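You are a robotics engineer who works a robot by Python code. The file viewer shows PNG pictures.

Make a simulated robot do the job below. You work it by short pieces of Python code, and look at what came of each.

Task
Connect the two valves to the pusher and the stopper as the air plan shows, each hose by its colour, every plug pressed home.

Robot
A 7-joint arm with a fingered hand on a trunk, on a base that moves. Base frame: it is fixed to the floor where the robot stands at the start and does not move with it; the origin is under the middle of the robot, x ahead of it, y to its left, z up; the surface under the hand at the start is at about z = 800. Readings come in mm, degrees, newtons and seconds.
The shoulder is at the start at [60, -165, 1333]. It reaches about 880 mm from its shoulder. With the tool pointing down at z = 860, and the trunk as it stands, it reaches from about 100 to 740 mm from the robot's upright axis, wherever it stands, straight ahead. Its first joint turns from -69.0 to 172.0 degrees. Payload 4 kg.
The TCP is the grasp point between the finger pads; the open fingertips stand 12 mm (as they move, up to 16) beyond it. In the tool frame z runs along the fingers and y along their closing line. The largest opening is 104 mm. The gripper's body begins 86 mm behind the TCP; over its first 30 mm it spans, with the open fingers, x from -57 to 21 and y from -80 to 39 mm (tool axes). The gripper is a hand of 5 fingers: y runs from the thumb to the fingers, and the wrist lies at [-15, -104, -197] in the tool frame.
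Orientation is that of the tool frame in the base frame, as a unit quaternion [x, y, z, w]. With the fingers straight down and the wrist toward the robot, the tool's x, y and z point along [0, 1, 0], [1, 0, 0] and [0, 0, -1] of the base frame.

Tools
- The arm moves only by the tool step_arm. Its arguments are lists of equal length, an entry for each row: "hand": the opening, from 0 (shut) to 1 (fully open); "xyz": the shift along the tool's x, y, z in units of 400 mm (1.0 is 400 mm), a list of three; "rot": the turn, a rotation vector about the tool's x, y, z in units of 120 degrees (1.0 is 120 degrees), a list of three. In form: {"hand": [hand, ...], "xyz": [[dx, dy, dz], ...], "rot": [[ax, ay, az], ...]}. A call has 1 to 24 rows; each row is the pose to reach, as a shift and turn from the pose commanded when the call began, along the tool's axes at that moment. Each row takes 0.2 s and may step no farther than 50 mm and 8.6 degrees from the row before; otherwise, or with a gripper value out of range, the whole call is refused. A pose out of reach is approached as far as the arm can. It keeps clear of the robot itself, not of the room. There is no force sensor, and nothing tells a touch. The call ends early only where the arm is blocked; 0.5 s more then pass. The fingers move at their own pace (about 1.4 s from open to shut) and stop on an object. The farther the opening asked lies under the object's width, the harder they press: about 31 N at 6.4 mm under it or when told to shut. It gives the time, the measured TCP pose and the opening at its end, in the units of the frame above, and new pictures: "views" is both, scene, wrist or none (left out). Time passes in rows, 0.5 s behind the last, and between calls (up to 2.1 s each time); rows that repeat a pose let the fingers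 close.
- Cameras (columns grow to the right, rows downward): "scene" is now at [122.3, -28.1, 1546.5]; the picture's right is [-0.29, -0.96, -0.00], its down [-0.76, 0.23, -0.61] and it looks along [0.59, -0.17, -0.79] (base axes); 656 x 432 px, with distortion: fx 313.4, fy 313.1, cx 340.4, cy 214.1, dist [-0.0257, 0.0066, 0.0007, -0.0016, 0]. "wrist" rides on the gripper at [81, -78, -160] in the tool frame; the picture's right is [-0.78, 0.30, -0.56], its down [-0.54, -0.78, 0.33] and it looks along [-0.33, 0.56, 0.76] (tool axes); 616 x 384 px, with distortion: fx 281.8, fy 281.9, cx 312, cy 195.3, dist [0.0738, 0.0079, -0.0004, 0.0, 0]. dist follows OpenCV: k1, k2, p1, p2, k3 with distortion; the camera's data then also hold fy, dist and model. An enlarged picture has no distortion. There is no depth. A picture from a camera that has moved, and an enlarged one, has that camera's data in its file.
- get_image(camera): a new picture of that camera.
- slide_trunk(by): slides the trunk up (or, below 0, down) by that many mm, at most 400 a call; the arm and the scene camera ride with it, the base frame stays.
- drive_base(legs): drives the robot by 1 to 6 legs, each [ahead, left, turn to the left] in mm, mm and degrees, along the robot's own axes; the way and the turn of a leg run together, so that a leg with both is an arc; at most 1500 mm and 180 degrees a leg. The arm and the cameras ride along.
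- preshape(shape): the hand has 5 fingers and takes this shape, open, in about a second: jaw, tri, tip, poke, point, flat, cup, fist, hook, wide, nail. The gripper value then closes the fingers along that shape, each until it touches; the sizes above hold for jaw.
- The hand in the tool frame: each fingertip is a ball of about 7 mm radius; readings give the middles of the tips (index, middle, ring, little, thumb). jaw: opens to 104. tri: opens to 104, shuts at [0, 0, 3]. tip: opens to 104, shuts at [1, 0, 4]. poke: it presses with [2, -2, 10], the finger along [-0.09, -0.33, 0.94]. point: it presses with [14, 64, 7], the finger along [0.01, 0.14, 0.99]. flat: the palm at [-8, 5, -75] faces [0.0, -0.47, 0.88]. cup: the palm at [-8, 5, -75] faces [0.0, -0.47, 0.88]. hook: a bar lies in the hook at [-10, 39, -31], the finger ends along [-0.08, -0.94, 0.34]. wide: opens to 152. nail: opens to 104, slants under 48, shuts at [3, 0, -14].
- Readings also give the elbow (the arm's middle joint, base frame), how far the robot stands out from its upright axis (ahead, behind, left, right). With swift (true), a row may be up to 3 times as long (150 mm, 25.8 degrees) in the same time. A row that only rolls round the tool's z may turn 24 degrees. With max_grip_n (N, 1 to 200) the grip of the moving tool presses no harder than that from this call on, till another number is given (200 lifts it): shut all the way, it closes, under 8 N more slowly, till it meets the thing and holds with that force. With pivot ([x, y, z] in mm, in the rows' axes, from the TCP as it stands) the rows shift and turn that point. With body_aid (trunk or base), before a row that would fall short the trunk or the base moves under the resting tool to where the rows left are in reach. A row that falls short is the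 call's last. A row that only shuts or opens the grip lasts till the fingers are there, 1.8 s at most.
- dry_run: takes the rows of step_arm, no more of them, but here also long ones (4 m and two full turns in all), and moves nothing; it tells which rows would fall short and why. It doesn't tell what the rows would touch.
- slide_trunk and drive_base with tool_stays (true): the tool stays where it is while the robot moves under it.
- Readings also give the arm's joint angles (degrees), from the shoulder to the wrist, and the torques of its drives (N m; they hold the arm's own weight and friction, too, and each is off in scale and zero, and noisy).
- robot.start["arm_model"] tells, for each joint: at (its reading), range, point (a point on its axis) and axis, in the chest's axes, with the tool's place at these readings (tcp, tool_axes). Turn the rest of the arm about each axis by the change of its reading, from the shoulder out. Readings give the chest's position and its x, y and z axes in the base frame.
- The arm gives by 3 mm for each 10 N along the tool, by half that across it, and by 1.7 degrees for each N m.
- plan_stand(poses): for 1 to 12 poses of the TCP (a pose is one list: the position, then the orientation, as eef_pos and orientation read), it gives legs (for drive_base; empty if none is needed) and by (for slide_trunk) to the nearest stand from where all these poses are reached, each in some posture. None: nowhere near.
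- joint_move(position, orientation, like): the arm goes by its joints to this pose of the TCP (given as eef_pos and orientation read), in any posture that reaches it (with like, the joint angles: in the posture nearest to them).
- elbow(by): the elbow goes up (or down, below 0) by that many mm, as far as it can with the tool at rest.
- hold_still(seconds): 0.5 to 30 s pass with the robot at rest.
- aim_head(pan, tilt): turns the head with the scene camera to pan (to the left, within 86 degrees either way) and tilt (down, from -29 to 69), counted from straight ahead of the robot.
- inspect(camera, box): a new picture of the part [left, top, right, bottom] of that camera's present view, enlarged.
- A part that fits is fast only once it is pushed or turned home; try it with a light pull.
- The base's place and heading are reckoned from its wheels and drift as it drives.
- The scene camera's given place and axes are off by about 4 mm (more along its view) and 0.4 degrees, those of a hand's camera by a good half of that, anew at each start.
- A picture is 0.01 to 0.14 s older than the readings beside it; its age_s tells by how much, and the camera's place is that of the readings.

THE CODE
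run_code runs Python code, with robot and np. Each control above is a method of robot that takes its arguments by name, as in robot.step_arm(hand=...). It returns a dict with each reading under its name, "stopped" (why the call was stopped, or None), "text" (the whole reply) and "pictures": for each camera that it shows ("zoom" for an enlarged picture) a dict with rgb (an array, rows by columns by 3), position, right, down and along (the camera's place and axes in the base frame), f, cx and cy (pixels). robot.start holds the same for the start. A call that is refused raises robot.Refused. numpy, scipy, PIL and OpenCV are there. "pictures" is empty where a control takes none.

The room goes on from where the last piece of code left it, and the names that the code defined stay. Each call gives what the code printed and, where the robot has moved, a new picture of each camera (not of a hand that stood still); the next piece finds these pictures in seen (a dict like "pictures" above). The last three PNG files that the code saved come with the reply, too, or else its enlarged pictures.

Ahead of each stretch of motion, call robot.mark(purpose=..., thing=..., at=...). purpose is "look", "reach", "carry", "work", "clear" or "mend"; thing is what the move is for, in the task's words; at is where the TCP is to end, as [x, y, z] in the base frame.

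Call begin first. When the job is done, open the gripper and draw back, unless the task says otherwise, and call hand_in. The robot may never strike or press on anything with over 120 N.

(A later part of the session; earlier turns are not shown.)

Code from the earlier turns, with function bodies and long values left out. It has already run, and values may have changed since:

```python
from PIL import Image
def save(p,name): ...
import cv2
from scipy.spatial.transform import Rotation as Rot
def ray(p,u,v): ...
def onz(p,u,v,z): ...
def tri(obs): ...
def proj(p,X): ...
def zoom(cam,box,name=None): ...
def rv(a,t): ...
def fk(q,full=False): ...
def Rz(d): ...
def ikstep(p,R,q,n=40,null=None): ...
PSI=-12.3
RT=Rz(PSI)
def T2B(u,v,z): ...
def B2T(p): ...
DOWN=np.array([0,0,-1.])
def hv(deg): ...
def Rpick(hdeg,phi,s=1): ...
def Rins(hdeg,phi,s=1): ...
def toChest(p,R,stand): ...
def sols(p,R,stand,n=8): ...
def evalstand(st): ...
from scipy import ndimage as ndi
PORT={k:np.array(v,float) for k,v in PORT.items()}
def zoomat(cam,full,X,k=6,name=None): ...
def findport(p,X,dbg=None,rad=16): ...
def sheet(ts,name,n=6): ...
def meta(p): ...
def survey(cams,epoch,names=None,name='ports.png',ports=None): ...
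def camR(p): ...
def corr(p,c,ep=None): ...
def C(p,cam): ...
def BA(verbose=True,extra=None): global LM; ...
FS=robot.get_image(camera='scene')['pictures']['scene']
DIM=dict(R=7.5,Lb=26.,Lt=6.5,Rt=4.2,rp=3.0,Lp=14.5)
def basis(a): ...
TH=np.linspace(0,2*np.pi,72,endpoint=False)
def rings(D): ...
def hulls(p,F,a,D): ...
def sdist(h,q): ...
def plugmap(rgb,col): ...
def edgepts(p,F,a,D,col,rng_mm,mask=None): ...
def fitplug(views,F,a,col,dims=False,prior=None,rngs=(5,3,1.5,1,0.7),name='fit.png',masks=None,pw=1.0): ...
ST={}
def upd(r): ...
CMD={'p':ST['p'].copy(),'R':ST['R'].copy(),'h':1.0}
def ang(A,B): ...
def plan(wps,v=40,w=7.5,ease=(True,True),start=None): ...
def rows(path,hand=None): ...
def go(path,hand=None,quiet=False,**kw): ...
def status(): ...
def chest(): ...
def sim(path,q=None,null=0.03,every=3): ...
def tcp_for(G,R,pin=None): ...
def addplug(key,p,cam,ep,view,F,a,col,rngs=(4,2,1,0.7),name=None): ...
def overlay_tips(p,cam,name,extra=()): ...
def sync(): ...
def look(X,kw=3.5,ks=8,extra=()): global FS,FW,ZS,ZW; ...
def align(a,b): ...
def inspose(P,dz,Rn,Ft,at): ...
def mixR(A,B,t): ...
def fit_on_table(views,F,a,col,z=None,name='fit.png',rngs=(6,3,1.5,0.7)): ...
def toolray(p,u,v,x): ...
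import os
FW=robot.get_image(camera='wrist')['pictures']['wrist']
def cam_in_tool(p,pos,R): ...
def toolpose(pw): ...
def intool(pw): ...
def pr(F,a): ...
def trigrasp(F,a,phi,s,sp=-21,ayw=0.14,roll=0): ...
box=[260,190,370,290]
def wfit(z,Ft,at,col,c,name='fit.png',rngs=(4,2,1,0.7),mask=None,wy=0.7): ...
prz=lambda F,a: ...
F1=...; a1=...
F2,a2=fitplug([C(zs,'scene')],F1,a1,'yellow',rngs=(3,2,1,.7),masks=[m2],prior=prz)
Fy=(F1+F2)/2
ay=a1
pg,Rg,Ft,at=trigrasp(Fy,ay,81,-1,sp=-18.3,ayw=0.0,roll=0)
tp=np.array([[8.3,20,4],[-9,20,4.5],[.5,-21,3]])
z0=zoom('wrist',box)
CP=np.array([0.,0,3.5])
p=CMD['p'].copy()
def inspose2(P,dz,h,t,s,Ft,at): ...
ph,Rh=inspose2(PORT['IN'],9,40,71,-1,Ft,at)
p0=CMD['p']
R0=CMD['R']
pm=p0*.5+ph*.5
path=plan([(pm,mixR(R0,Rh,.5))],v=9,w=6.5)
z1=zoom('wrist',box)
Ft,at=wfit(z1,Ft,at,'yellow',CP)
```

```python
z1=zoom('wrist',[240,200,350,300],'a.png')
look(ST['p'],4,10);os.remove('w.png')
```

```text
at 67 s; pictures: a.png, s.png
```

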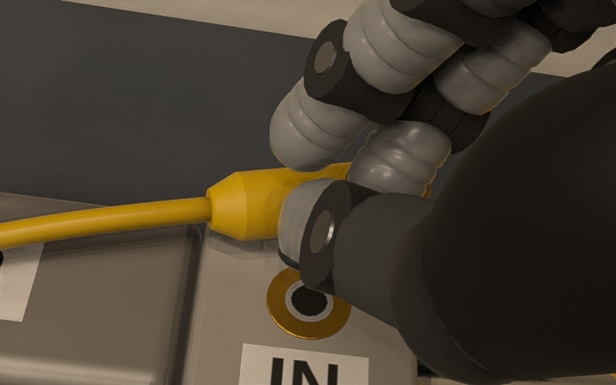

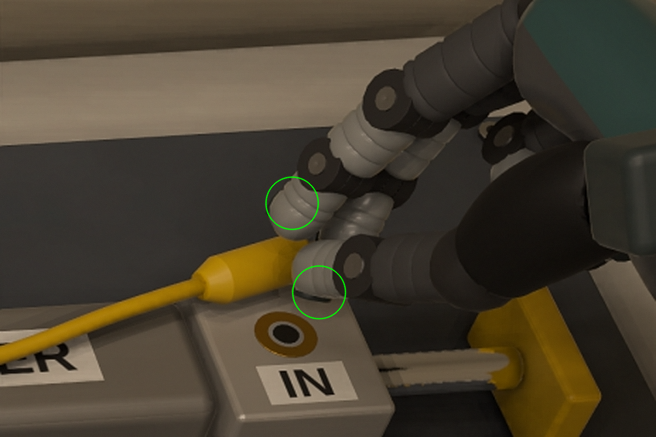

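```python
Xg=onz(C(ZS,'scene'),255,268,860);print(B2T(Xg))
zz=zoomat('wrist',FW,Xg,6);zs=zoomat('scene',FS,Xg,12)
m1=np.zeros(zz['rgb'].shape[:2],bool);m1[:, 345:]=True
m2=np.zeros(zs['rgb'].shape[:2],bool);m2[:,365:]=True
a0=T2B(.33,-.94,.05)
prz=lambda F,a:[pr(F,a)[0]*5,(a[2]-0.05)*10]
F2,a2=fitplug([C(zs,'scene')],Xg+14*a0,a0,'yellow',rngs=(3,2,1,.7),masks=[m2],prior=prz);print(B2T(F2),B2T(a2)*100)
F1,a1=fitplug([C(zz,'wrist')],F2,a2,'yellow',rngs=(4,2,1,.7),masks=[m1],prior=prz,name='a.png');print(B2T(F1),B2T(a1)*100)
print([B2T(onz(C(ZS,'scene'),u,v,852)) for u,v in [(190,307),(352,300),(388,405),(238,413)]])
```

```text
[ 806.7 -483.   860. ]
fit rms 0.08 n [[50, 0]]
[ 810.1 -497.   860.5] [ 24.2 -96.9   5.4]
fit rms 0.02 n [[34, 0]]
[ 809.3 -497.1  860.4] [ 22.9 -97.2   4.9]
[array([ 800.8, -465.2,  852. ]), array([ 799.9, -510.8,  852. ]), array([ 761.4, -508. ,  852. ]), array([ 761.7, -466.8,  852. ])]
at 67 s; pictures: fit.png, a.png
```

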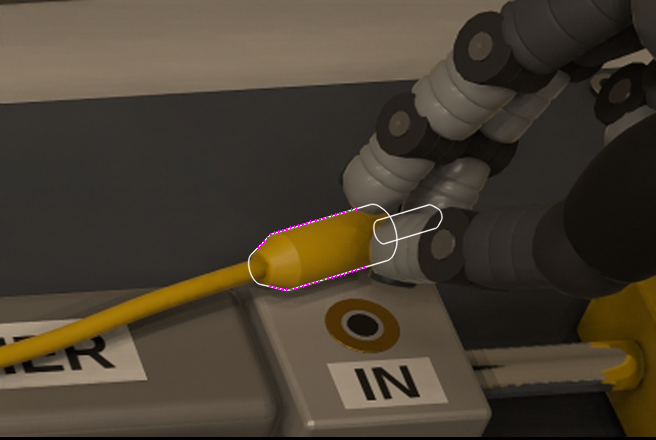

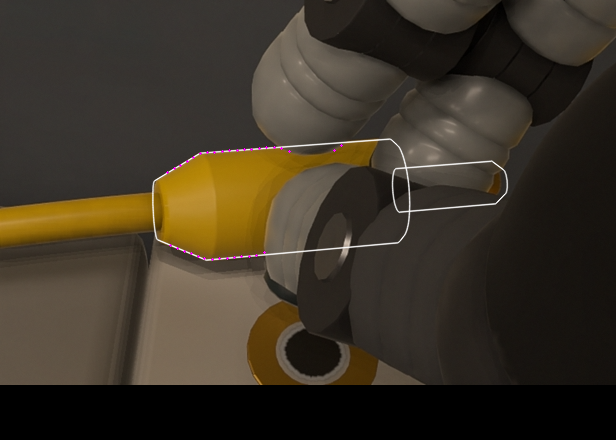

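```python
def deepgrasp(F,a,phi,s,rho,sp=-14,c=np.array([-0.3,0.5,3.7])):
    """rho>0: finger side low"""
    f=np.radians(phi);a=a/np.linalg.norm(a);at=np.array([s*np.sin(f),0,np.cos(f)]);Y=np.array([0,1.,0])
    lw=np.cross(a,[0,0,1.])*s;lw/=np.linalg.norm(lw);dn=np.cross(a,lw);dn*=-np.sign(dn[2])
    lw=lw*np.cos(np.radians(rho))+dn*np.sin(np.radians(rho))
    R=np.stack([a,lw,np.cross(a,lw)],1)@np.stack([at,Y,np.cross(at,Y)],1).T
    return F+sp*a-R@c,R,c-sp*at,at
Fy=(F1+F2)/2;ay=(a1+a2)/2
pg,Rg,Ft,at=deepgrasp(Fy,ay,50,-1,8)
pg=pg+RT@np.array([0.5,0,0])
for tp in (np.array([[8.7,19,4],[-9,19,4],[-.5,-20,3.2]]),np.array([[8.7,13.3,4],[-9,13.3,4],[-.5,-14.5,3.2]])): print([B2T(pg+Rg@t) for t in tp])
robot.mark(purpose='mend',thing='yellow hose plug at the edge of the IN block (cradle grip)',at=[float(x) for x in pg])
sync();p0=CMD['p'];R0=CMD['R']
path=plan([(p0*.3+pg*.7+[0,0,24],mixR(R0,Rg,.8)),(pg+[0,0,22],Rg),(pg+[0,0,9],Rg)],v=12,w=7.5)
print(len(path),robot.dry_run(**rows(path))['text'])
r=go(path,0.23,max_grip_n=6);print(ST['tips'][[0,1,4]])
look(pg,4,10,extra=[Fy-14*ay]);os.remove('s.png')
F1,a1=fitplug([C(ZW,'wrist')],Fy,ay,'yellow',rngs=(4,2,1,.7),prior=prz);print(B2T(F1),B2T(a1)*100)
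print('want',pg,'at',ST['p'])
```

```text
[array([ 822.4, -473.3,  850.9]), array([ 827. , -485.5,  862.8]), array([ 787.2, -487.9,  863.1])]
[array([ 816.9, -474.6,  851.6]), array([ 821.5, -486.8,  863.6]), array([ 792.5, -486.7,  862.3])]
14 every row is in reach
fingertips at the last pose, as now bent (base frame): [[689.0, -637.0, 863.0], [691.0, -650.0, 876.0], [684.0, -622.0, 931.0], [686.0, -625.0, 944.0], [677.0, -643.0, 872.0]]
t 70.6 p [ 684.4 -640.2  874.1] meas-cmd [-0.8  1.3  2.8] rot [-0.08, 0.2, -0.05] w 21.5 idx [ 8.3 19.1  3.6] th [ -0.2 -20.1   3.3] 
  q [ 46.7  55.6 -62.7  72.8  19.6 -57.3  18.2] tq [10.07, 6.18, 6.57, 1.43, -0.57, 0.35, 0.09] chest z 1274.2
[[  8.3  19.1   3.6]
 [ -9.5  19.    4.4]
 [ -0.2 -20.1   3.3]]
fit rms 0.09 n [[53, 11]]
[ 813.5 -495.6  859.1] [ 34.1 -94.   -2.2]
want [ 685.2 -641.5  862.3] at [ 684.4 -640.2  874.1]
at 71 s; pictures: scene, wrist, w.png, fit.png
```

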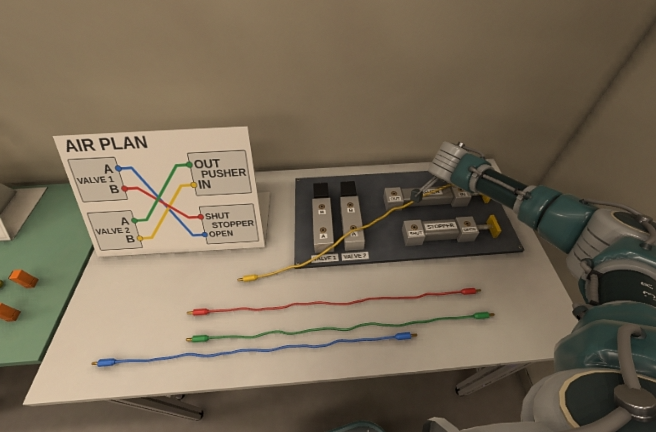

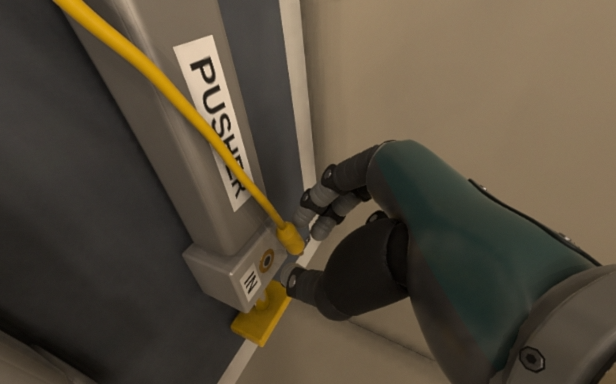

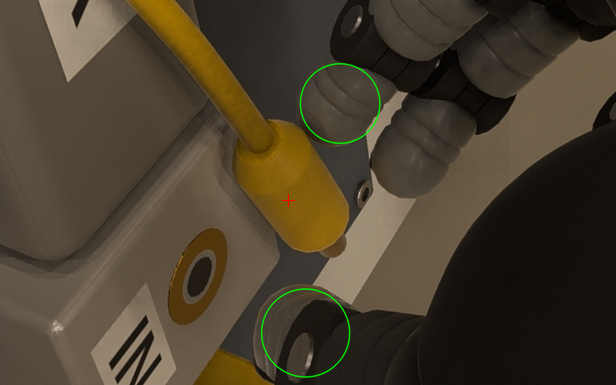

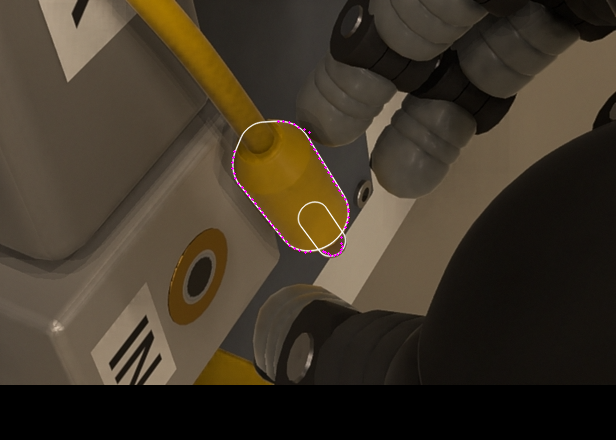

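```python
def register(pc,X,u,v):
    o,d=ray(pc,u,v);e=np.array(X)-o;sh=e-d*(e@d);q=dict(pc);q['position']=o+sh;return q,sh
zz=zoomat('wrist',FW,(Fy+PORT['IN'])/2,5);o=findport(C(zz,'wrist'),PORT['IN']);print(o)
pc,sh=register(C(zz,'wrist'),PORT['IN'],o[0],o[1]);print('shift',B2T(sh))
F3,a3=fitplug([pc],F1,a1,'yellow',rngs=(3,2,1,.7),prior=lambda F,a:[(F-a*20)[2]-859.2]);print(B2T(F3),B2T(a3)*100,B2T(F3-14*a3))
print('tool pose from camera',toolpose(FW)[0],ST['p'],CMD['p'])
survey(['wrist'],1,names=['IN'],name=None)
```

```text
(np.float64(217.22104741450522), np.float64(220.0872294729886), np.True_, np.float64(17.43923691844933))
shift [-0.1 -0.4  0.6]
fit rms 0.07 n [[53, 11]]
[ 814.2 -497.3  858.9] [ 33.6 -94.2  -1.3] [ 809.5 -484.1  859.1]
tool pose from camera [ 683.7 -641.1  873.9] [ 684.4 -640.2  874.1] [ 685.2 -641.5  871.3]
wrist []
Traceback (most recent call last):
  File "code53", line 8, in <module>
    survey(['wrist'],1,names=['IN'],name=None)
    ~~~~~~^^^^^^^^^^^^^^^^^^^^^^^^^^^^^^^^^^^^
  File "code9", line 50, in survey
    sheet(dbg,name)
    ~~~~~^^^^^^^^^^
  File "code9", line 34, in sheet
    Image.fromarray(np.vstack([np.hstack(ts[i:i+n]) for i in range(0,len(ts),n)])).save(name)
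    ~~~~~~~~~~~~~~~~~~~~~~~~~~~~~~~~~~~~~~~~~~~~~~~~~~~~~~~~~~~~~~~~~~~~~~~~~~~~~~~~~~~^^^^^^
ValueError: unknown file extension:
at 71 s; pictures: fit.png
```

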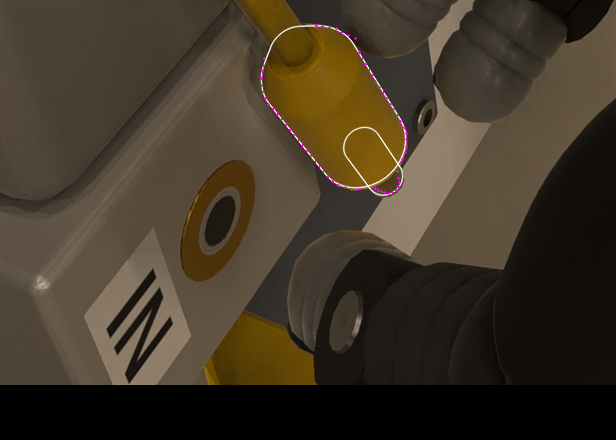

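```python
def sheet(ts,name,n=6):
    if not ts or not name: return
    ts=list(ts)+[np.zeros_like(ts[0])]*((-len(ts))%n)
    Image.fromarray(np.vstack([np.hstack(ts[i:i+n]) for i in range(0,len(ts),n)])).save(name)
Fy=F3+RT@np.array([-0.3,0.6,0.2]);ay=a3.copy();ay[2]=0.01
pg,Rg,Ft,at=deepgrasp(Fy,ay,50,-1,8)
cur=(toolpose(FW)[0]+ST['p'])/2
p=CMD['p']+(pg-cur);print(B2T(pg-cur),ang(Rg,CMD['R']))
R0=CMD['R']
r=go([(p+[0,0,9],mixR(R0,Rg,.7)),(p+[0,0,4],Rg),(p+[0,0,0.5],Rg),(p,Rg)])
r=go([(p,Rg)],[0.0],max_grip_n=6);print(ST['tips'][[0,1,4]])
z0=zoom('wrist',box);CP=np.array([0.,0.3,3.5])
Ft,at=wfit(z0,Ft,at,'yellow',CP)
```

```text
[  3.4  -0.8 -12.4] 6.44725923738928
t 72.6 p [ 687.4 -643.   859.8] meas-cmd [-1.   0.1  0.9] rot [0.08, 0.1, -0.12] w 21.5 idx [ 8.3 19.1  3.6] th [ -0.2 -20.1   3.3] 
  q [ 46.9  57.2 -64.9  71.2  24.3 -48.7  13.8] tq [9.76, 6.12, 6.66, 1.11, -0.49, 0.46, -0.01] chest z 1274.5
t 74.0 p [ 687.5 -643.   860.1] meas-cmd [-0.9  0.1  1.2] rot [0.15, 0.18, -0.15] w 9.0 idx [ 8.9 11.2  4. ] th [ -0.4 -12.6   2.5] 
  q [ 46.9  57.2 -64.9  71.2  24.3 -48.7  13.7] tq [9.56, 5.92, 6.26, 1.25, -0.26, 0.1, 0.05] chest z 1274.5
[[  8.9  11.2   4. ]
 [ -9.2  10.9   4.3]
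 [ -0.4 -12.6   2.5]]
fit rms 0.05 n [[43, 0]]
F [-9.6  0.4 12. ] a [-70.2  -7.9  70.8] phi 44.8 | idx s=-19.4 o=-7.5 d=11.9 mid s=-6.5 o=5.1 d=11.2 th s=-12.1 o=0.2 d=14.0
at 74 s; pictures: scene, wrist, fit.png
```

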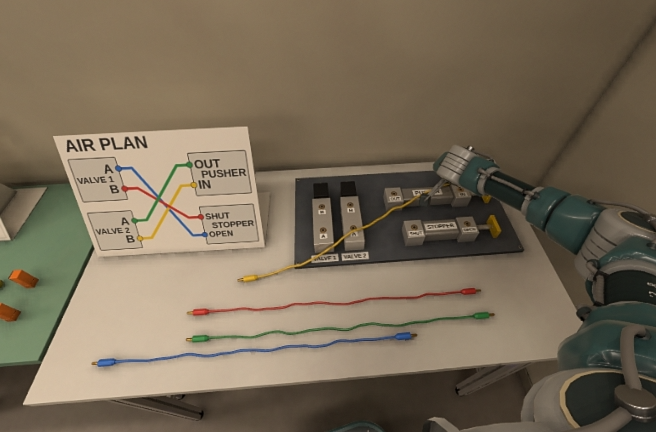

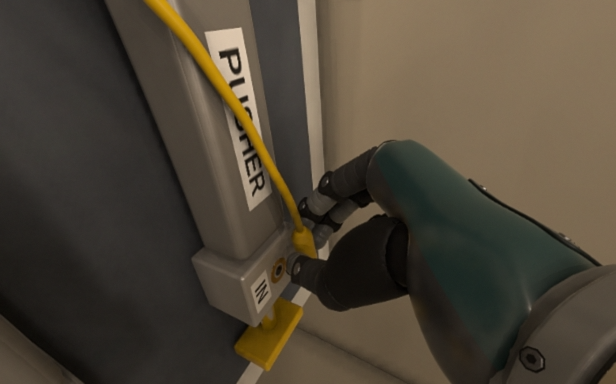

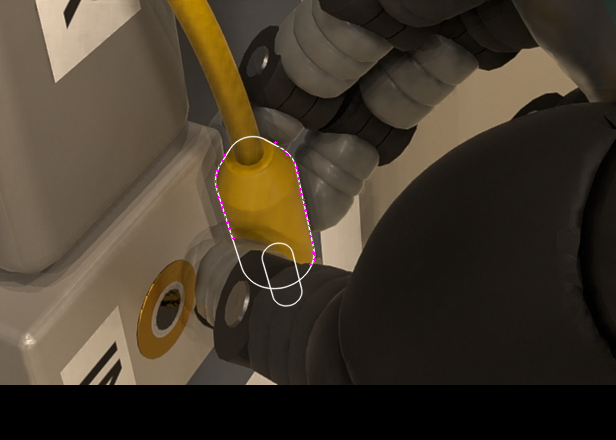

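```python
robot.mark(purpose='carry',thing='yellow hose plug to pusher IN',at=[665,-645,868])
ph,Rh=inspose2(PORT['IN'],7,78,45,-1,Ft,at)
p0=CMD['p'];R0=CMD['R'];print(p0,ph,ang(R0,Rh))
path=plan([(p0*.8+ph*.2+[0,0,7],R0),(ph+[0,0,-2],mixR(R0,Rh,.5))],v=10,w=7)
r=go(path);print(ST['tips'][[0,1,4]])
z1=zoom('wrist',box)
Ft,at=wfit(z1,Ft,at,'yellow',CP,name='a.png')
look(ST['p'],4,10);os.remove('w.png')
z1=zoom('wrist',box)
Ft,at=wfit(z1,Ft,at,'yellow',CP)
```

```text
[ 688.4 -643.1  858.9] [ 664.4 -646.1  889.2] 91.7306943475227
t 76.5 p [ 663.9 -647.1  888.9] meas-cmd [-0.5 -1.   1.7] rot [0.09, -0.02, 0.08] w 6.9 idx [ 8.9 11.2  4. ] th [  0.7 -13.2   2.8] 
  q [ 39.6  68.8 -53.7  69.4  76.6 -31.7   4.4] tq [8.75, 8.64, 7.24, 0.78, -0.03, 1.03, -0.06] chest z 1273.7
[[  8.9  11.2   4. ]
 [ -8.1  11.3   4.5]
 [  0.7 -13.2   2.8]]
fit rms 0.04 n [[41, 0]]
F [-10.   -0.6  11.8] a [-74.7  -7.1  66.1] phi 48.5 | idx s=-20.1 o=-6.7 d=12.4 mid s=-7.1 o=4.2 d=12.2 th s=-13.0 o=-0.4 d=13.6
fit rms 0.04 n [[41, 0]]
F [-10.   -0.6  11.8] a [-74.6  -6.9  66.2] phi 48.4 | idx s=-20.1 o=-6.7 d=12.4 mid s=-7.1 o=4.2 d=12.2 th s=-13.1 o=-0.4 d=13.6
at 77 s; pictures: scene, wrist, a.png, s.png, fit.png
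```

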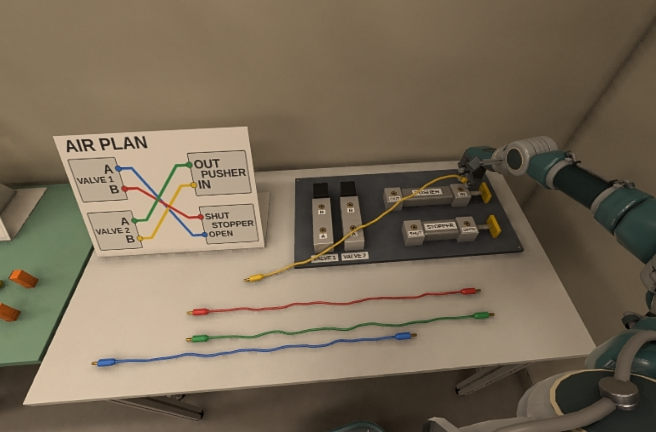

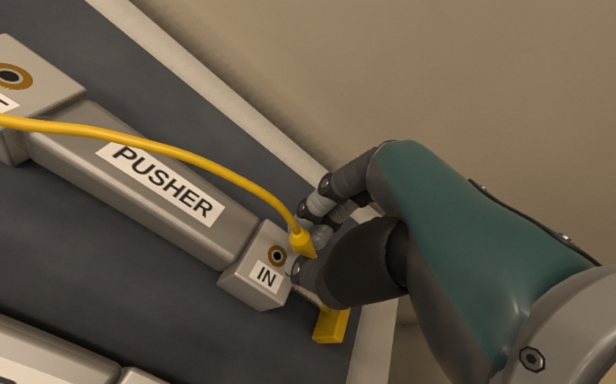

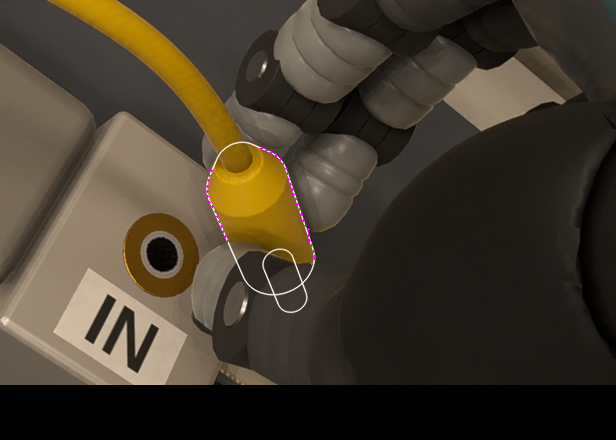

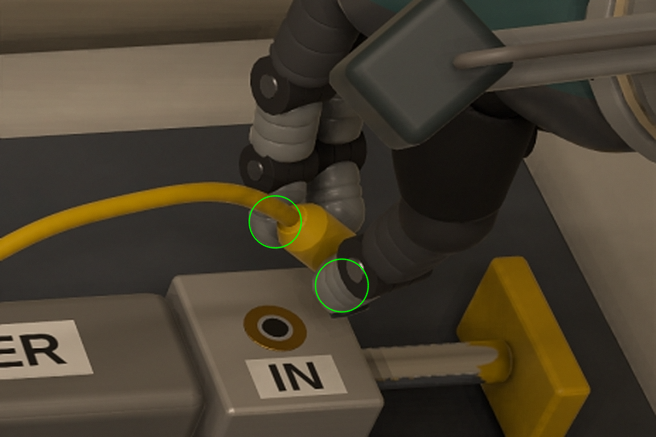

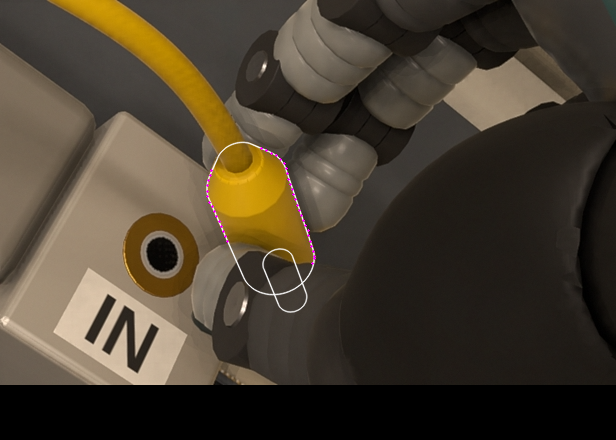

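```python
ph,Rh=inspose2(PORT['IN'],6,78,50,-1,Ft,at)
path=plan([(ph,Rh)],v=10,w=7)
r=go(path,max_grip_n=8);print(ST['tips'][[0,1,4]])
def shots(P,ks=14,kw=5):
    global FW,FS,ZW,ZS
    FW=robot.get_image(camera='wrist')['pictures']['wrist'];FS=robot.get_image(camera='scene')['pictures']['scene']
    ZW=zoomat('wrist',FW,np.array(P)+[0,0,25],kw);ZS=zoomat('scene',FS,np.array(P)+[0,0,22],ks)
shots(PORT['IN'])
Ft,at=wfit(ZW,Ft,at,'yellow',CP,name='a.png')
save(ZS,'s.png')
```

```text
t 78.9 p [ 664.9 -648.9  889.1] meas-cmd [ 0.  -1.2  0.8] rot [0.17, 0.01, -0.19] w 7.0 idx [ 9.8 10.3  3.6] th [ -1.4 -13.    2.5] 
  q [ 25.8  57.7 -26.8  43.  136.3 -44.6 -28.9] tq [8.08, 11.27, 5.06, 2.12, 0.53, 0.23, -0.01] chest z 1273.3
[[  9.8  10.3   3.6]
 [ -9.1  11.    4.1]
 [ -1.4 -13.    2.5]]
fit rms 0.05 n [[34, 0]]
F [-10.2  -0.6  11.8] a [-74.2  -7.   66.6] phi 48.1 | idx s=-21.1 o=-7.3 d=11.9 mid s=-6.7 o=5.0 d=12.2 th s=-11.8 o=1.0 d=13.3
at 79 s; pictures: scene, wrist, a.png, s.png
```

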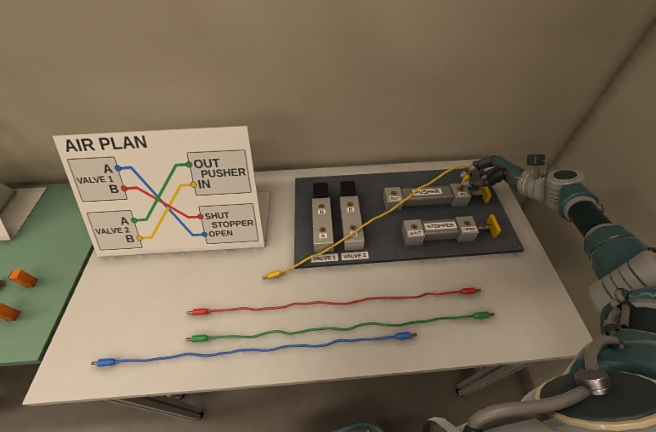

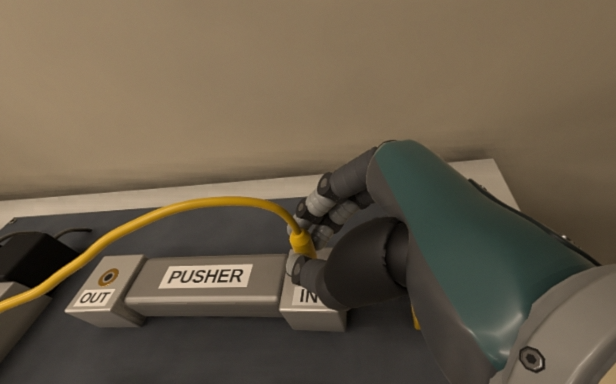

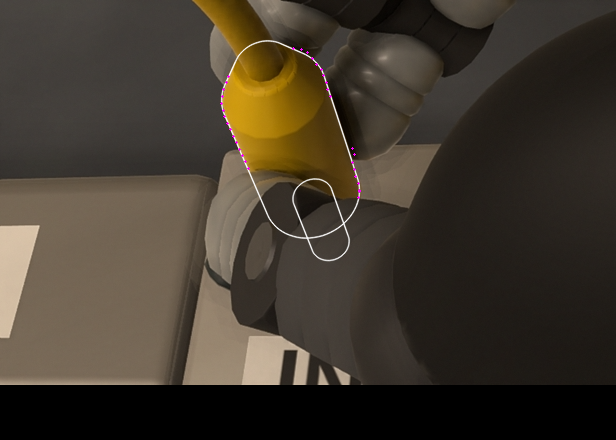

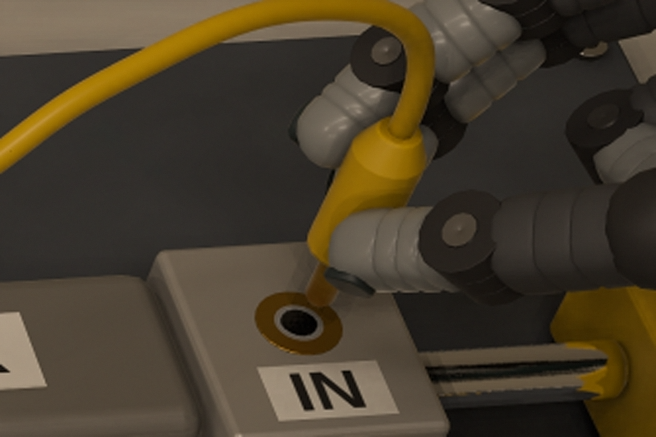

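```python
def findhole(p,X,rad=4.5,dbg=None):
    u,v=proj(p,X);d=np.dot(np.array(X)-p['position'],p['along']);r=(rad+2.5)*p['f']/d
    im=ndi.gaussian_filter(p['rgb'].astype(float).mean(2),0.8);H,W=im.shape
    x0,x1,y0,y1=int(max(0,u-r)),int(min(W,u+r)),int(max(0,v-r)),int(min(H,v+r))
    s=im[y0:y1,x0:x1];rg=ndi.gaussian_filter(p['rgb'].astype(float),(0.8,0.8,0))[y0:y1,x0:x1]
    th=np.percentile(s,3)*.6+np.percentile(s,95)*.4
    m=(s<th)&(rg[...,0]-rg[...,2]<0.45*rg[...,0]+3);m=ndi.binary_opening(m,iterations=2)
    lab,n=ndi.label(m);cs=ndi.center_of_mass(m,lab,range(1,n+1));ar=ndi.sum(m,lab,range(1,n+1))
    i=int(np.argmax([a/(1+((c[1]+x0-u)**2+(c[0]+y0-v)**2)/(r*r/9)) for a,c in zip(ar,cs)]))
    return cs[i][1]+x0,cs[i][0]+y0
def reg_shift(cam,full,key,hole=False):
    z=C(zoomat(cam,full,PORT[key],6),cam)
    o=findhole(z,PORT[key]) if hole else findport(z,PORT[key])
    _,sh=register(z,PORT[key],o[0],o[1]);return sh
def shifted(p,sh): q=dict(p);q['position']=np.array(p['position'])+sh;return q
uv=findhole(C(ZS,'scene'),PORT['IN']);print(uv);ps,sh=register(C(ZS,'scene'),PORT['IN'],*uv);print('scene shift',B2T(sh))
shw=reg_shift('wrist',FW,'OUT');print('wrist shift',B2T(shw));pw=shifted(C(ZW,'wrist'),shw)
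tp,tR=toolpose(FW)
F,a=fitplug([ps,pw],tp+tR@Ft,tR@at,'yellow',rngs=(3,2,1,.7))
tip=F+DIM['Lp']*a;print('tip-port',B2T(tip-PORT['IN']),'axis',B2T(a)*100)
print('by hand only',B2T(tp+shw+tR@(Ft+DIM['Lp']*at)-PORT['IN']),B2T(tR@at)*100)
```

```text
(np.float64(298.80808080808083), np.float64(322.26118326118325))
scene shift [-0.   0.2 -0.1]
wrist shift [-1.2  0.1 -0.5]
fit rms 0.11 n [[46, 17], [30, 0]]
tip-port [-0.3 -1.2  7.2] axis [  0.3   3.2 -99.9]
by hand only [-0.5 -1.3  8.2] [  0.9   3.5 -99.9]
at 79 s; pictures: fit.png
```

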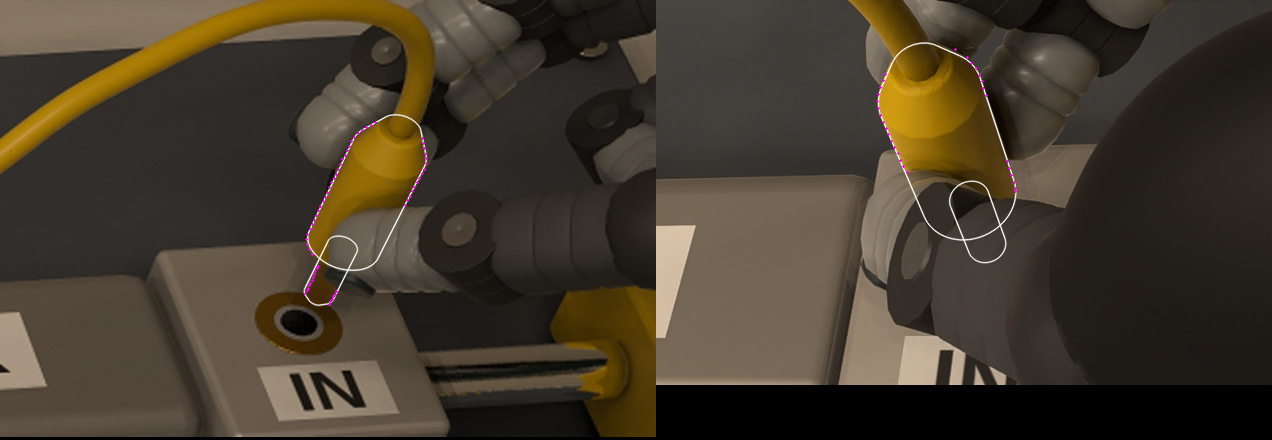

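```python
def corrpose(tip,a,P,dz,k=1.0):
    """commanded pose that puts the measured pin tip dz over P, upright"""
    Q=Rot.from_rotvec(k*Rot.from_matrix(align(a,DOWN)).as_rotvec()).as_matrix()
    return np.array(P)+[0,0,dz]+Q@(CMD['p']-tip),Q@CMD['R']
robot.mark(purpose='work',thing='press yellow plug into pusher IN',at=[665,-647,867])
pz,Rz_=corrpose(tip,a,PORT['IN'],0)
r=go([(pz+[0,0,z],Rz_) for z in (4,2,0,-2.5,-5)]);print(ST['tips'][[0,1,4]])
def measure(key,col,ref,ks=14,kw=5,hole=True,sref=None,rngs=(3,2,1,.7),F0=None):
    global Ft,at
    shots(PORT[key],ks,kw)
    shs=reg_shift('scene',FS,sref or key,hole=(sref is None and hole));shw=reg_shift('wrist',FW,ref) if ref else np.zeros(3)
    tp,tR=toolpose(FW)
    F,a=fitplug([shifted(C(ZS,'scene'),shs),shifted(C(ZW,'wrist'),shw)],tp+tR@Ft if F0 is None else F0,tR@at,col,rngs=rngs)
    tip=F+DIM['Lp']*a;Ft=tR.T@(F-tp-shw);at=tR.T@a
    print('shifts',B2T(shs),B2T(shw),'tip-port',B2T(tip-PORT[key]),'axis',B2T(a)*100,'in hand',Ft,at*100)
    return tip,a
tip,a=measure('IN','yellow','OUT',sref='OPEN')
```

```text
t 80.2 p [ 664.9 -646.3  878.9] meas-cmd [-0.8 -0.6  2.8] rot [0.08, -0.15, -0.07] w 7.1 idx [ 9.8 10.3  3.6] th [ -1.4 -13.    2.5] 
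  q [ 26.   57.  -27.3  42.7 135.  -43.4 -29.6] tq [7.4, 10.09, 4.54, 1.44, 0.26, 0.02, -0.15] chest z 1273.4
[[  9.8  10.3   3.6]
 [ -9.1  11.    4.1]
 [ -1.4 -13.    2.5]]
fit rms 0.14 n [[43, 18], [29, 0]]
shifts [ 0. -0.  0.] [-0.2  0.1  0. ] tip-port [ 1.2 -0.9 -3. ] axis [  3.9  -1.4 -99.9] in hand [-10.4   0.3  11.2] [-75.   -3.4  66.1]
at 80 s; pictures: scene, wrist, fit.png
```

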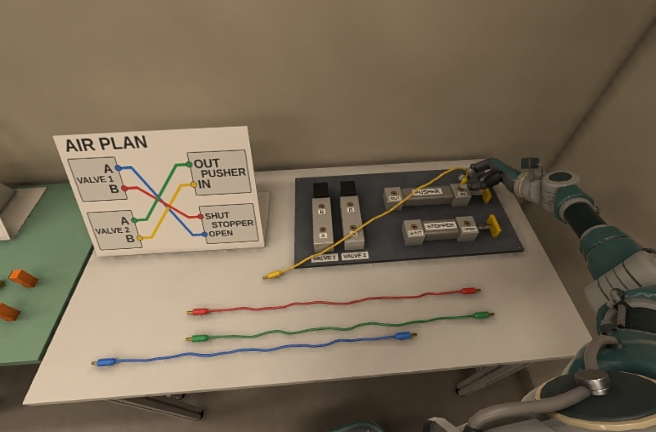

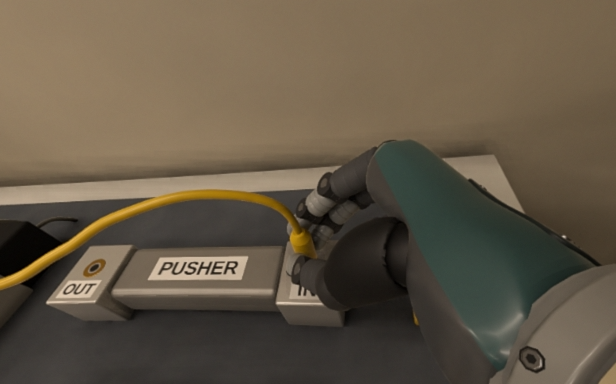

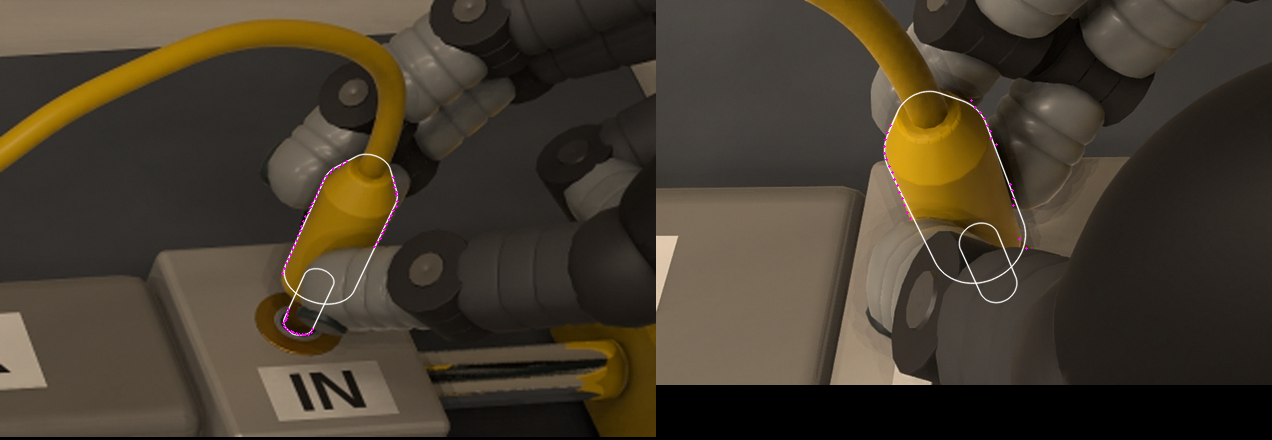

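```python
z=zoomat('scene',FS,PORT['IN']+[0,0,6],26);im=np.clip(z['rgb'].astype(float)*2.0,0,255).astype(np.uint8);Image.fromarray(im).save('a.png')
print(toolpose(FW)[0],ST['p'],CMD['p'])
```

```text
[ 665.3 -646.9  879.2] [ 664.9 -646.3  878.9] [ 665.7 -645.7  876.1]
at 80 s; pictures: a.png
```

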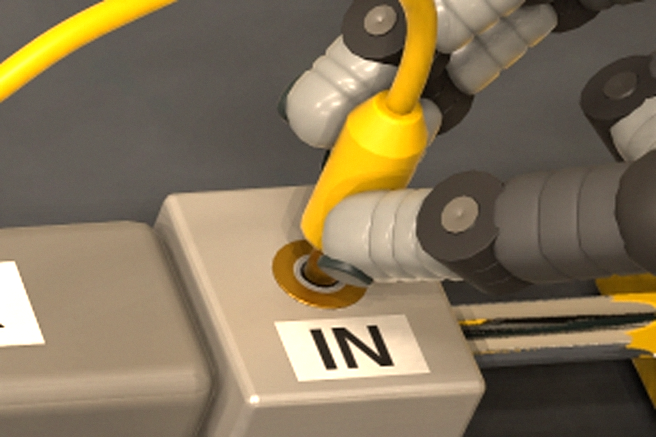

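```python
def measure(key,col,ref,sref,ks=12,kw=5,rngs=(3,2,1,.7),pin=True,prior=None):
    global Ft,at
    shots(PORT[key],ks,kw)
    shs=reg_shift('scene',FS,sref) if sref else np.zeros(3);shw=reg_shift('wrist',FW,ref) if ref else np.zeros(3)
    tp,tR=toolpose(FW);vs=[shifted(C(ZS,'scene'),shs),shifted(C(ZW,'wrist'),shw)];ms=[]
    for v in vs:
        m=np.zeros(v['rgb'].shape[:2],np.uint8);c=np.stack([np.cos(TH),np.sin(TH),0*TH],1)*9.3
        cv2.fillPoly(m,[np.round(proj(v,PORT[key]+c)).astype(np.int32)],1);ms.append(m>0)
    F,a=fitplug(vs,tp+tR@Ft,tR@at,col,rngs=rngs,masks=ms,pw=1.0 if pin else 0.0,prior=prior)
    tip=F+DIM['Lp']*a;Ft=tR.T@(F-tp-shw);at=tR.T@a
    print('shifts',B2T(shs),B2T(shw),'tip-port',B2T(tip-PORT[key]),'face-port',B2T(F-PORT[key]),'axis',B2T(a)*100,'in hand',Ft,at*100)
    return tip,a
p=CMD['p'].copy()
r=go([(p+[0,0,z],CMD['R']) for z in (0,-2,-4.5,-7)],max_grip_n=14);print(ST['tips'][[0,1,4]])
tip,a=measure('IN','yellow','OUT','OPEN',pin=False)
```

```text
t 81.5 p [ 666.4 -646.4  873.4] meas-cmd [ 0.7 -0.7  4.3] rot [0.08, -0.15, -0.07] w 6.7 idx [ 9.8 10.3  3.6] th [  0.4 -11.2   2.9] 
  q [ 26.6  55.9 -27.   40.8 134.8 -44.1 -30.9] tq [5.76, 10.0, 3.5, 1.4, -0.06, 0.2, -0.31] chest z 1272.6
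[[  9.8  10.3   3.6]
 [ -9.9  10.    3.4]
 [  0.4 -11.2   2.9]]
fit rms 0.06 n [[42, 2], [31, 0]]
shifts [ 0. -0.  0.] [-0.1  0.4  0.4] tip-port [-0.   0.2 -8.2] face-port [ 0.2 -0.3  6.6] axis [ -1.4   3.1 -99.9] in hand [-9.5 -0.5 11.4] [-72.6  -9.5  68.1]
at 82 s; pictures: scene, wrist, fit.png
```

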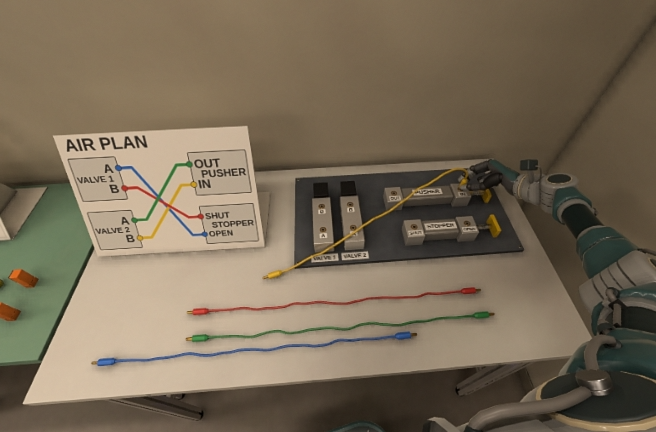

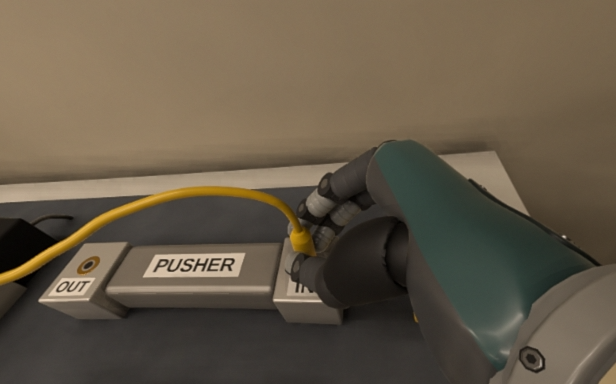

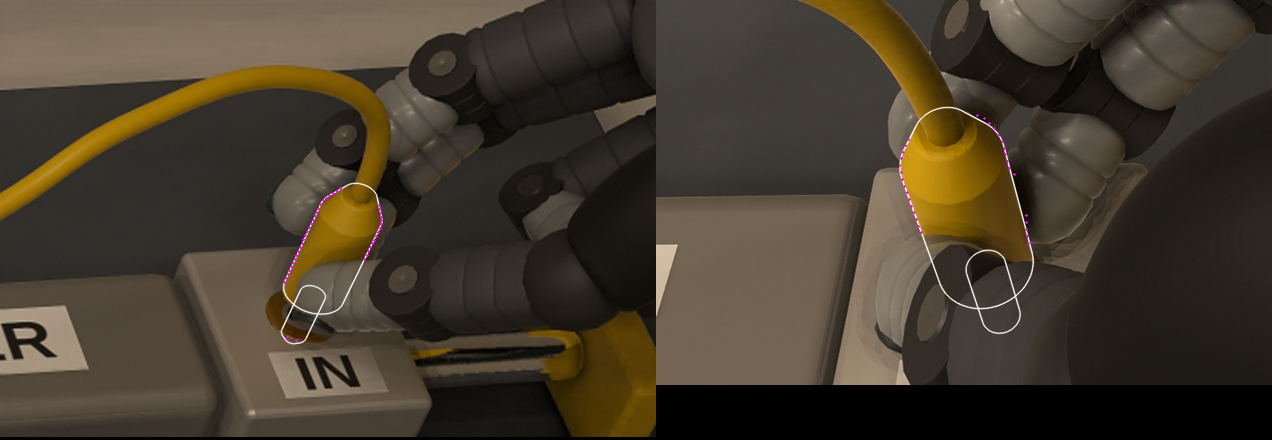

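```python
p=CMD['p'].copy()
r=go([(p+[0,0,z],CMD['R']) for z in (-1,-3.5,-6,-8)],max_grip_n=20);print(ST['tips'][[0,1,4]])
tip,a=measure('IN','yellow','OUT','OPEN',pin=False)
```

```text
t 82.6 p [ 665.9 -645.9  869.8] meas-cmd [ 0.2 -0.2  8.7] rot [0.24, -0.31, -0.2] w 6.7 idx [10.5  9.5  3.2] th [  1.1 -10.9   3.2] 
  q [ 27.6  54.7 -26.7  38.4 134.6 -45.1 -32.2] tq [4.11, 7.35, 1.13, 0.13, -0.88, 0.5, -0.58] chest z 1272.9
[[ 10.5   9.5   3.2]
 [ -7.1  10.3   2.8]
 [  1.1 -10.9   3.2]]
fit rms 0.07 n [[41, 0], [29, 0]]
shifts [ 0.1 -0.   0.1] [ 0.2 -0.2 -0.1] tip-port [-0.1  0.4 -9.8] face-port [-0.1 -0.1  5.1] axis [ -0.2   3.4 -99.9] in hand [-7.7 -0.8  9.8] [-72.5  -8.7  68.4]
at 83 s; pictures: scene, wrist, fit.png
```

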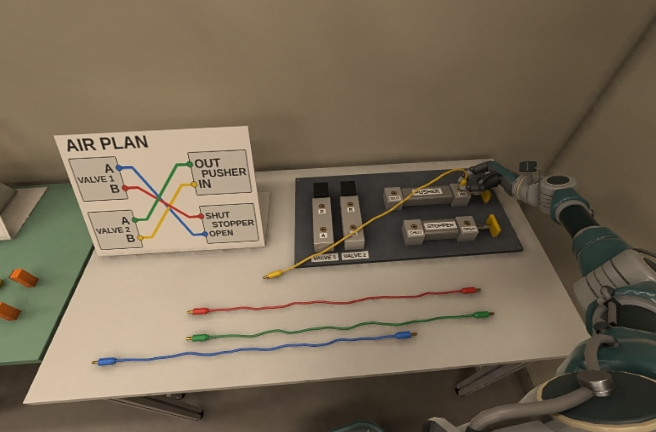

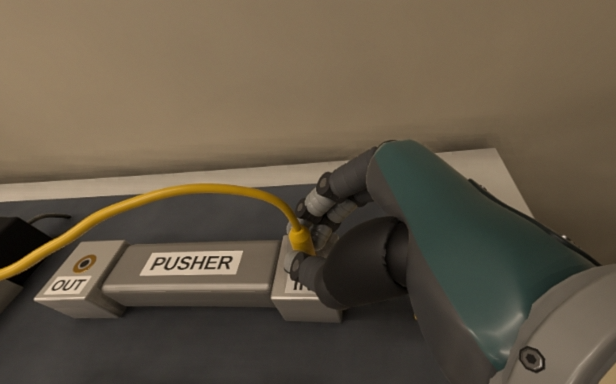

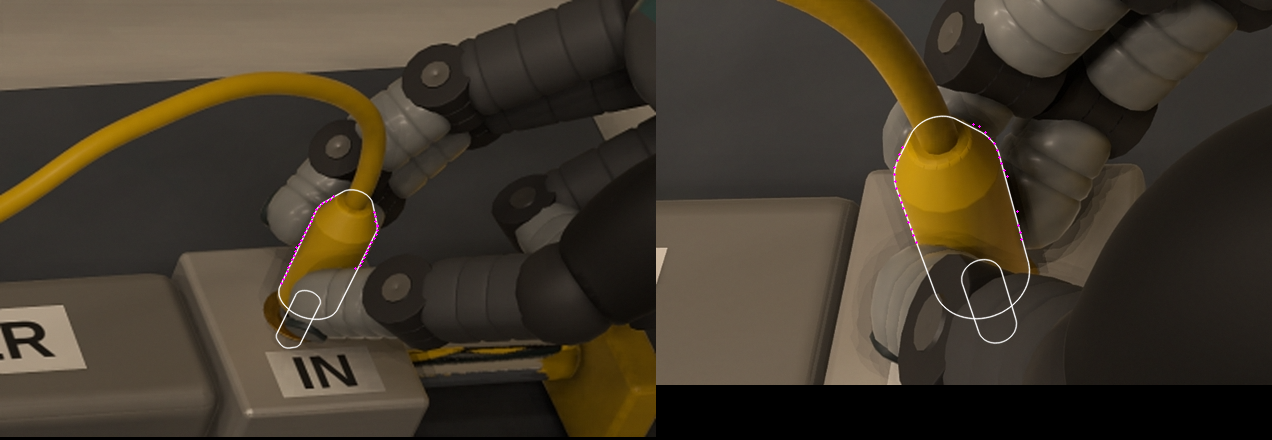

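```python
def wrench(tq0,tq1=None,q=None):
    tq1=np.array(ST['r']['joint torques']) if tq1 is None else np.array(tq1);q=ST['q'] if q is None else q
    pp,RR,pts,axs=fk(q,True);cp,cR=chest()
    Jv=np.cross(axs,(pp-pts)/1000);d=tq1-np.array(tq0);w=np.array([.4,.4,.4,.4,.12,.15,.08])
    Fo=np.linalg.lstsq(Jv/w[:,None],d/w,rcond=None)[0]
    A=np.hstack([Jv,axs]);Wr=np.linalg.lstsq(np.vstack([A/w[:,None],np.diag([.02,.02,.02,.7,.7,.7])]),np.r_[d/w,np.zeros(6)],rcond=None)[0]
    with np.printoptions(precision=2): print('force by hand (u,v,z)',B2T(cR@Fo),'resid',d-Jv@Fo,'| with moment',B2T(cR@Wr[:3]),B2T(cR@Wr[3:]))
h0=[8.08,11.27,5.06,2.12,0.53,0.23,-0.01]
wrench(h0,[7.4,10.09,4.54,1.44,0.26,0.02,-0.15]);wrench(h0,[5.76,10.0,3.5,1.4,-0.06,0.2,-0.31]);wrench(h0)
tp,tR=toolpose(FW)
for nm,t in zip(('idx','mid','ring','little','th'),ST['tips']): print(nm,B2T(tp+tR@t-PORT['IN']))
for nm,t in (('ringDIP',[-26,3,-38]),('ringPIP',[-28,28,-38]),('litDIP',[-40,3,-48]),('litPIP',[-45,22,-50])): print(nm,B2T(tp+tR@np.array(t)-PORT['IN']))
z=zoomat('scene',FS,PORT['IN']+T2B(0,-35,10),9);im=np.clip(z['rgb'].astype(float)*1.8,0,255).astype(np.uint8);Image.fromarray(im).save('a.png')
```

```text
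force by hand (u,v,z) [-0.27  0.67 -1.8 ] resid [ 0.31 -0.22  0.22 -0.55  0.   -0.09 -0.09] | with moment [ 3.99 -2.4  -4.4 ] [ 0.7  -0.02  1.08]
force by hand (u,v,z) [-0.55  0.19 -4.01] resid [-0.02  0.05 -0.09  0.1   0.08 -0.   -0.16] | with moment [-1.52  0.34 -4.11] [-0.   -0.39 -0.07]
force by hand (u,v,z) [  2.31   1.03 -10.75] resid [ 0.68  0.06 -0.6  -0.37  0.06 -0.09 -0.26] | with moment [  6.42  -1.95 -13.19] [ 0.62 -0.18  1.15]
idx [ 9.8  5.1 24. ]
mid [ 9.1 -7.  11.2]
ring [-20.7 -64.7  41.3]
little [-24.9 -76.   35.5]
th [-10.8   3.1  15.4]
ringDIP [ -8.1 -47.4  23.4]
ringPIP [ 16.1 -53.9  23.9]
litDIP [-11.3 -63.8  19.5]
litPIP [  6.4 -72.6  18.6]
at 83 s; pictures: a.png
```

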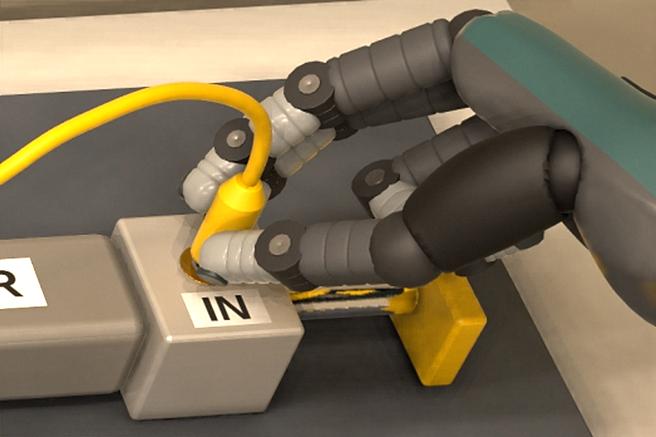

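```python
p=CMD['p'].copy()
r=go([(p+[0,0,z],CMD['R']) for z in (-1,-3,-5,-7)],max_grip_n=30);print(ST['tips'][[0,1,4]])
wrench(h0)
tip,a=measure('IN','yellow','OUT','OPEN',pin=False,rngs=(5,3,2,1,.7))
```

```text
t 83.9 p [ 667.2 -645.7  868.1] meas-cmd [ 1.5  0.  14. ] rot [0.29, -1.06, -0.18] w 6.3 idx [9.1 8.1 2.8] th [  0.3 -10.9   1.7] 
  q [ 28.5  53.7 -26.2  36.3 134.7 -46.1 -33.9] tq [-0.18, 6.99, -1.39, -1.67, -2.05, 1.67, -0.81] chest z 1272.8
[[  9.1   8.1   2.8]
 [-10.1   8.4   2.2]
 [  0.3 -10.9   1.7]]
force by hand (u,v,z) [  4.41  -1.78 -18.82] resid [ 0.09  0.46 -1.28  0.49  0.17  0.07 -0.2 ] | with moment [  0.85   0.25 -17.31] [-0.45 -0.46 -0.68]
fit rms 0.09 n [[40, 0], [34, 0]]
shifts [0. 0. 0.] [ 0.6 -0.3 -0.1] tip-port [  0.9  -0.6 -12.5] face-port [ 1.2 -0.5  2.4] axis [  -2.1   -0.3 -100. ] in hand [-10.6  -0.1  10.9] [-75.3 -10.9  64.9]
at 84 s; pictures: scene, wrist, fit.png
```

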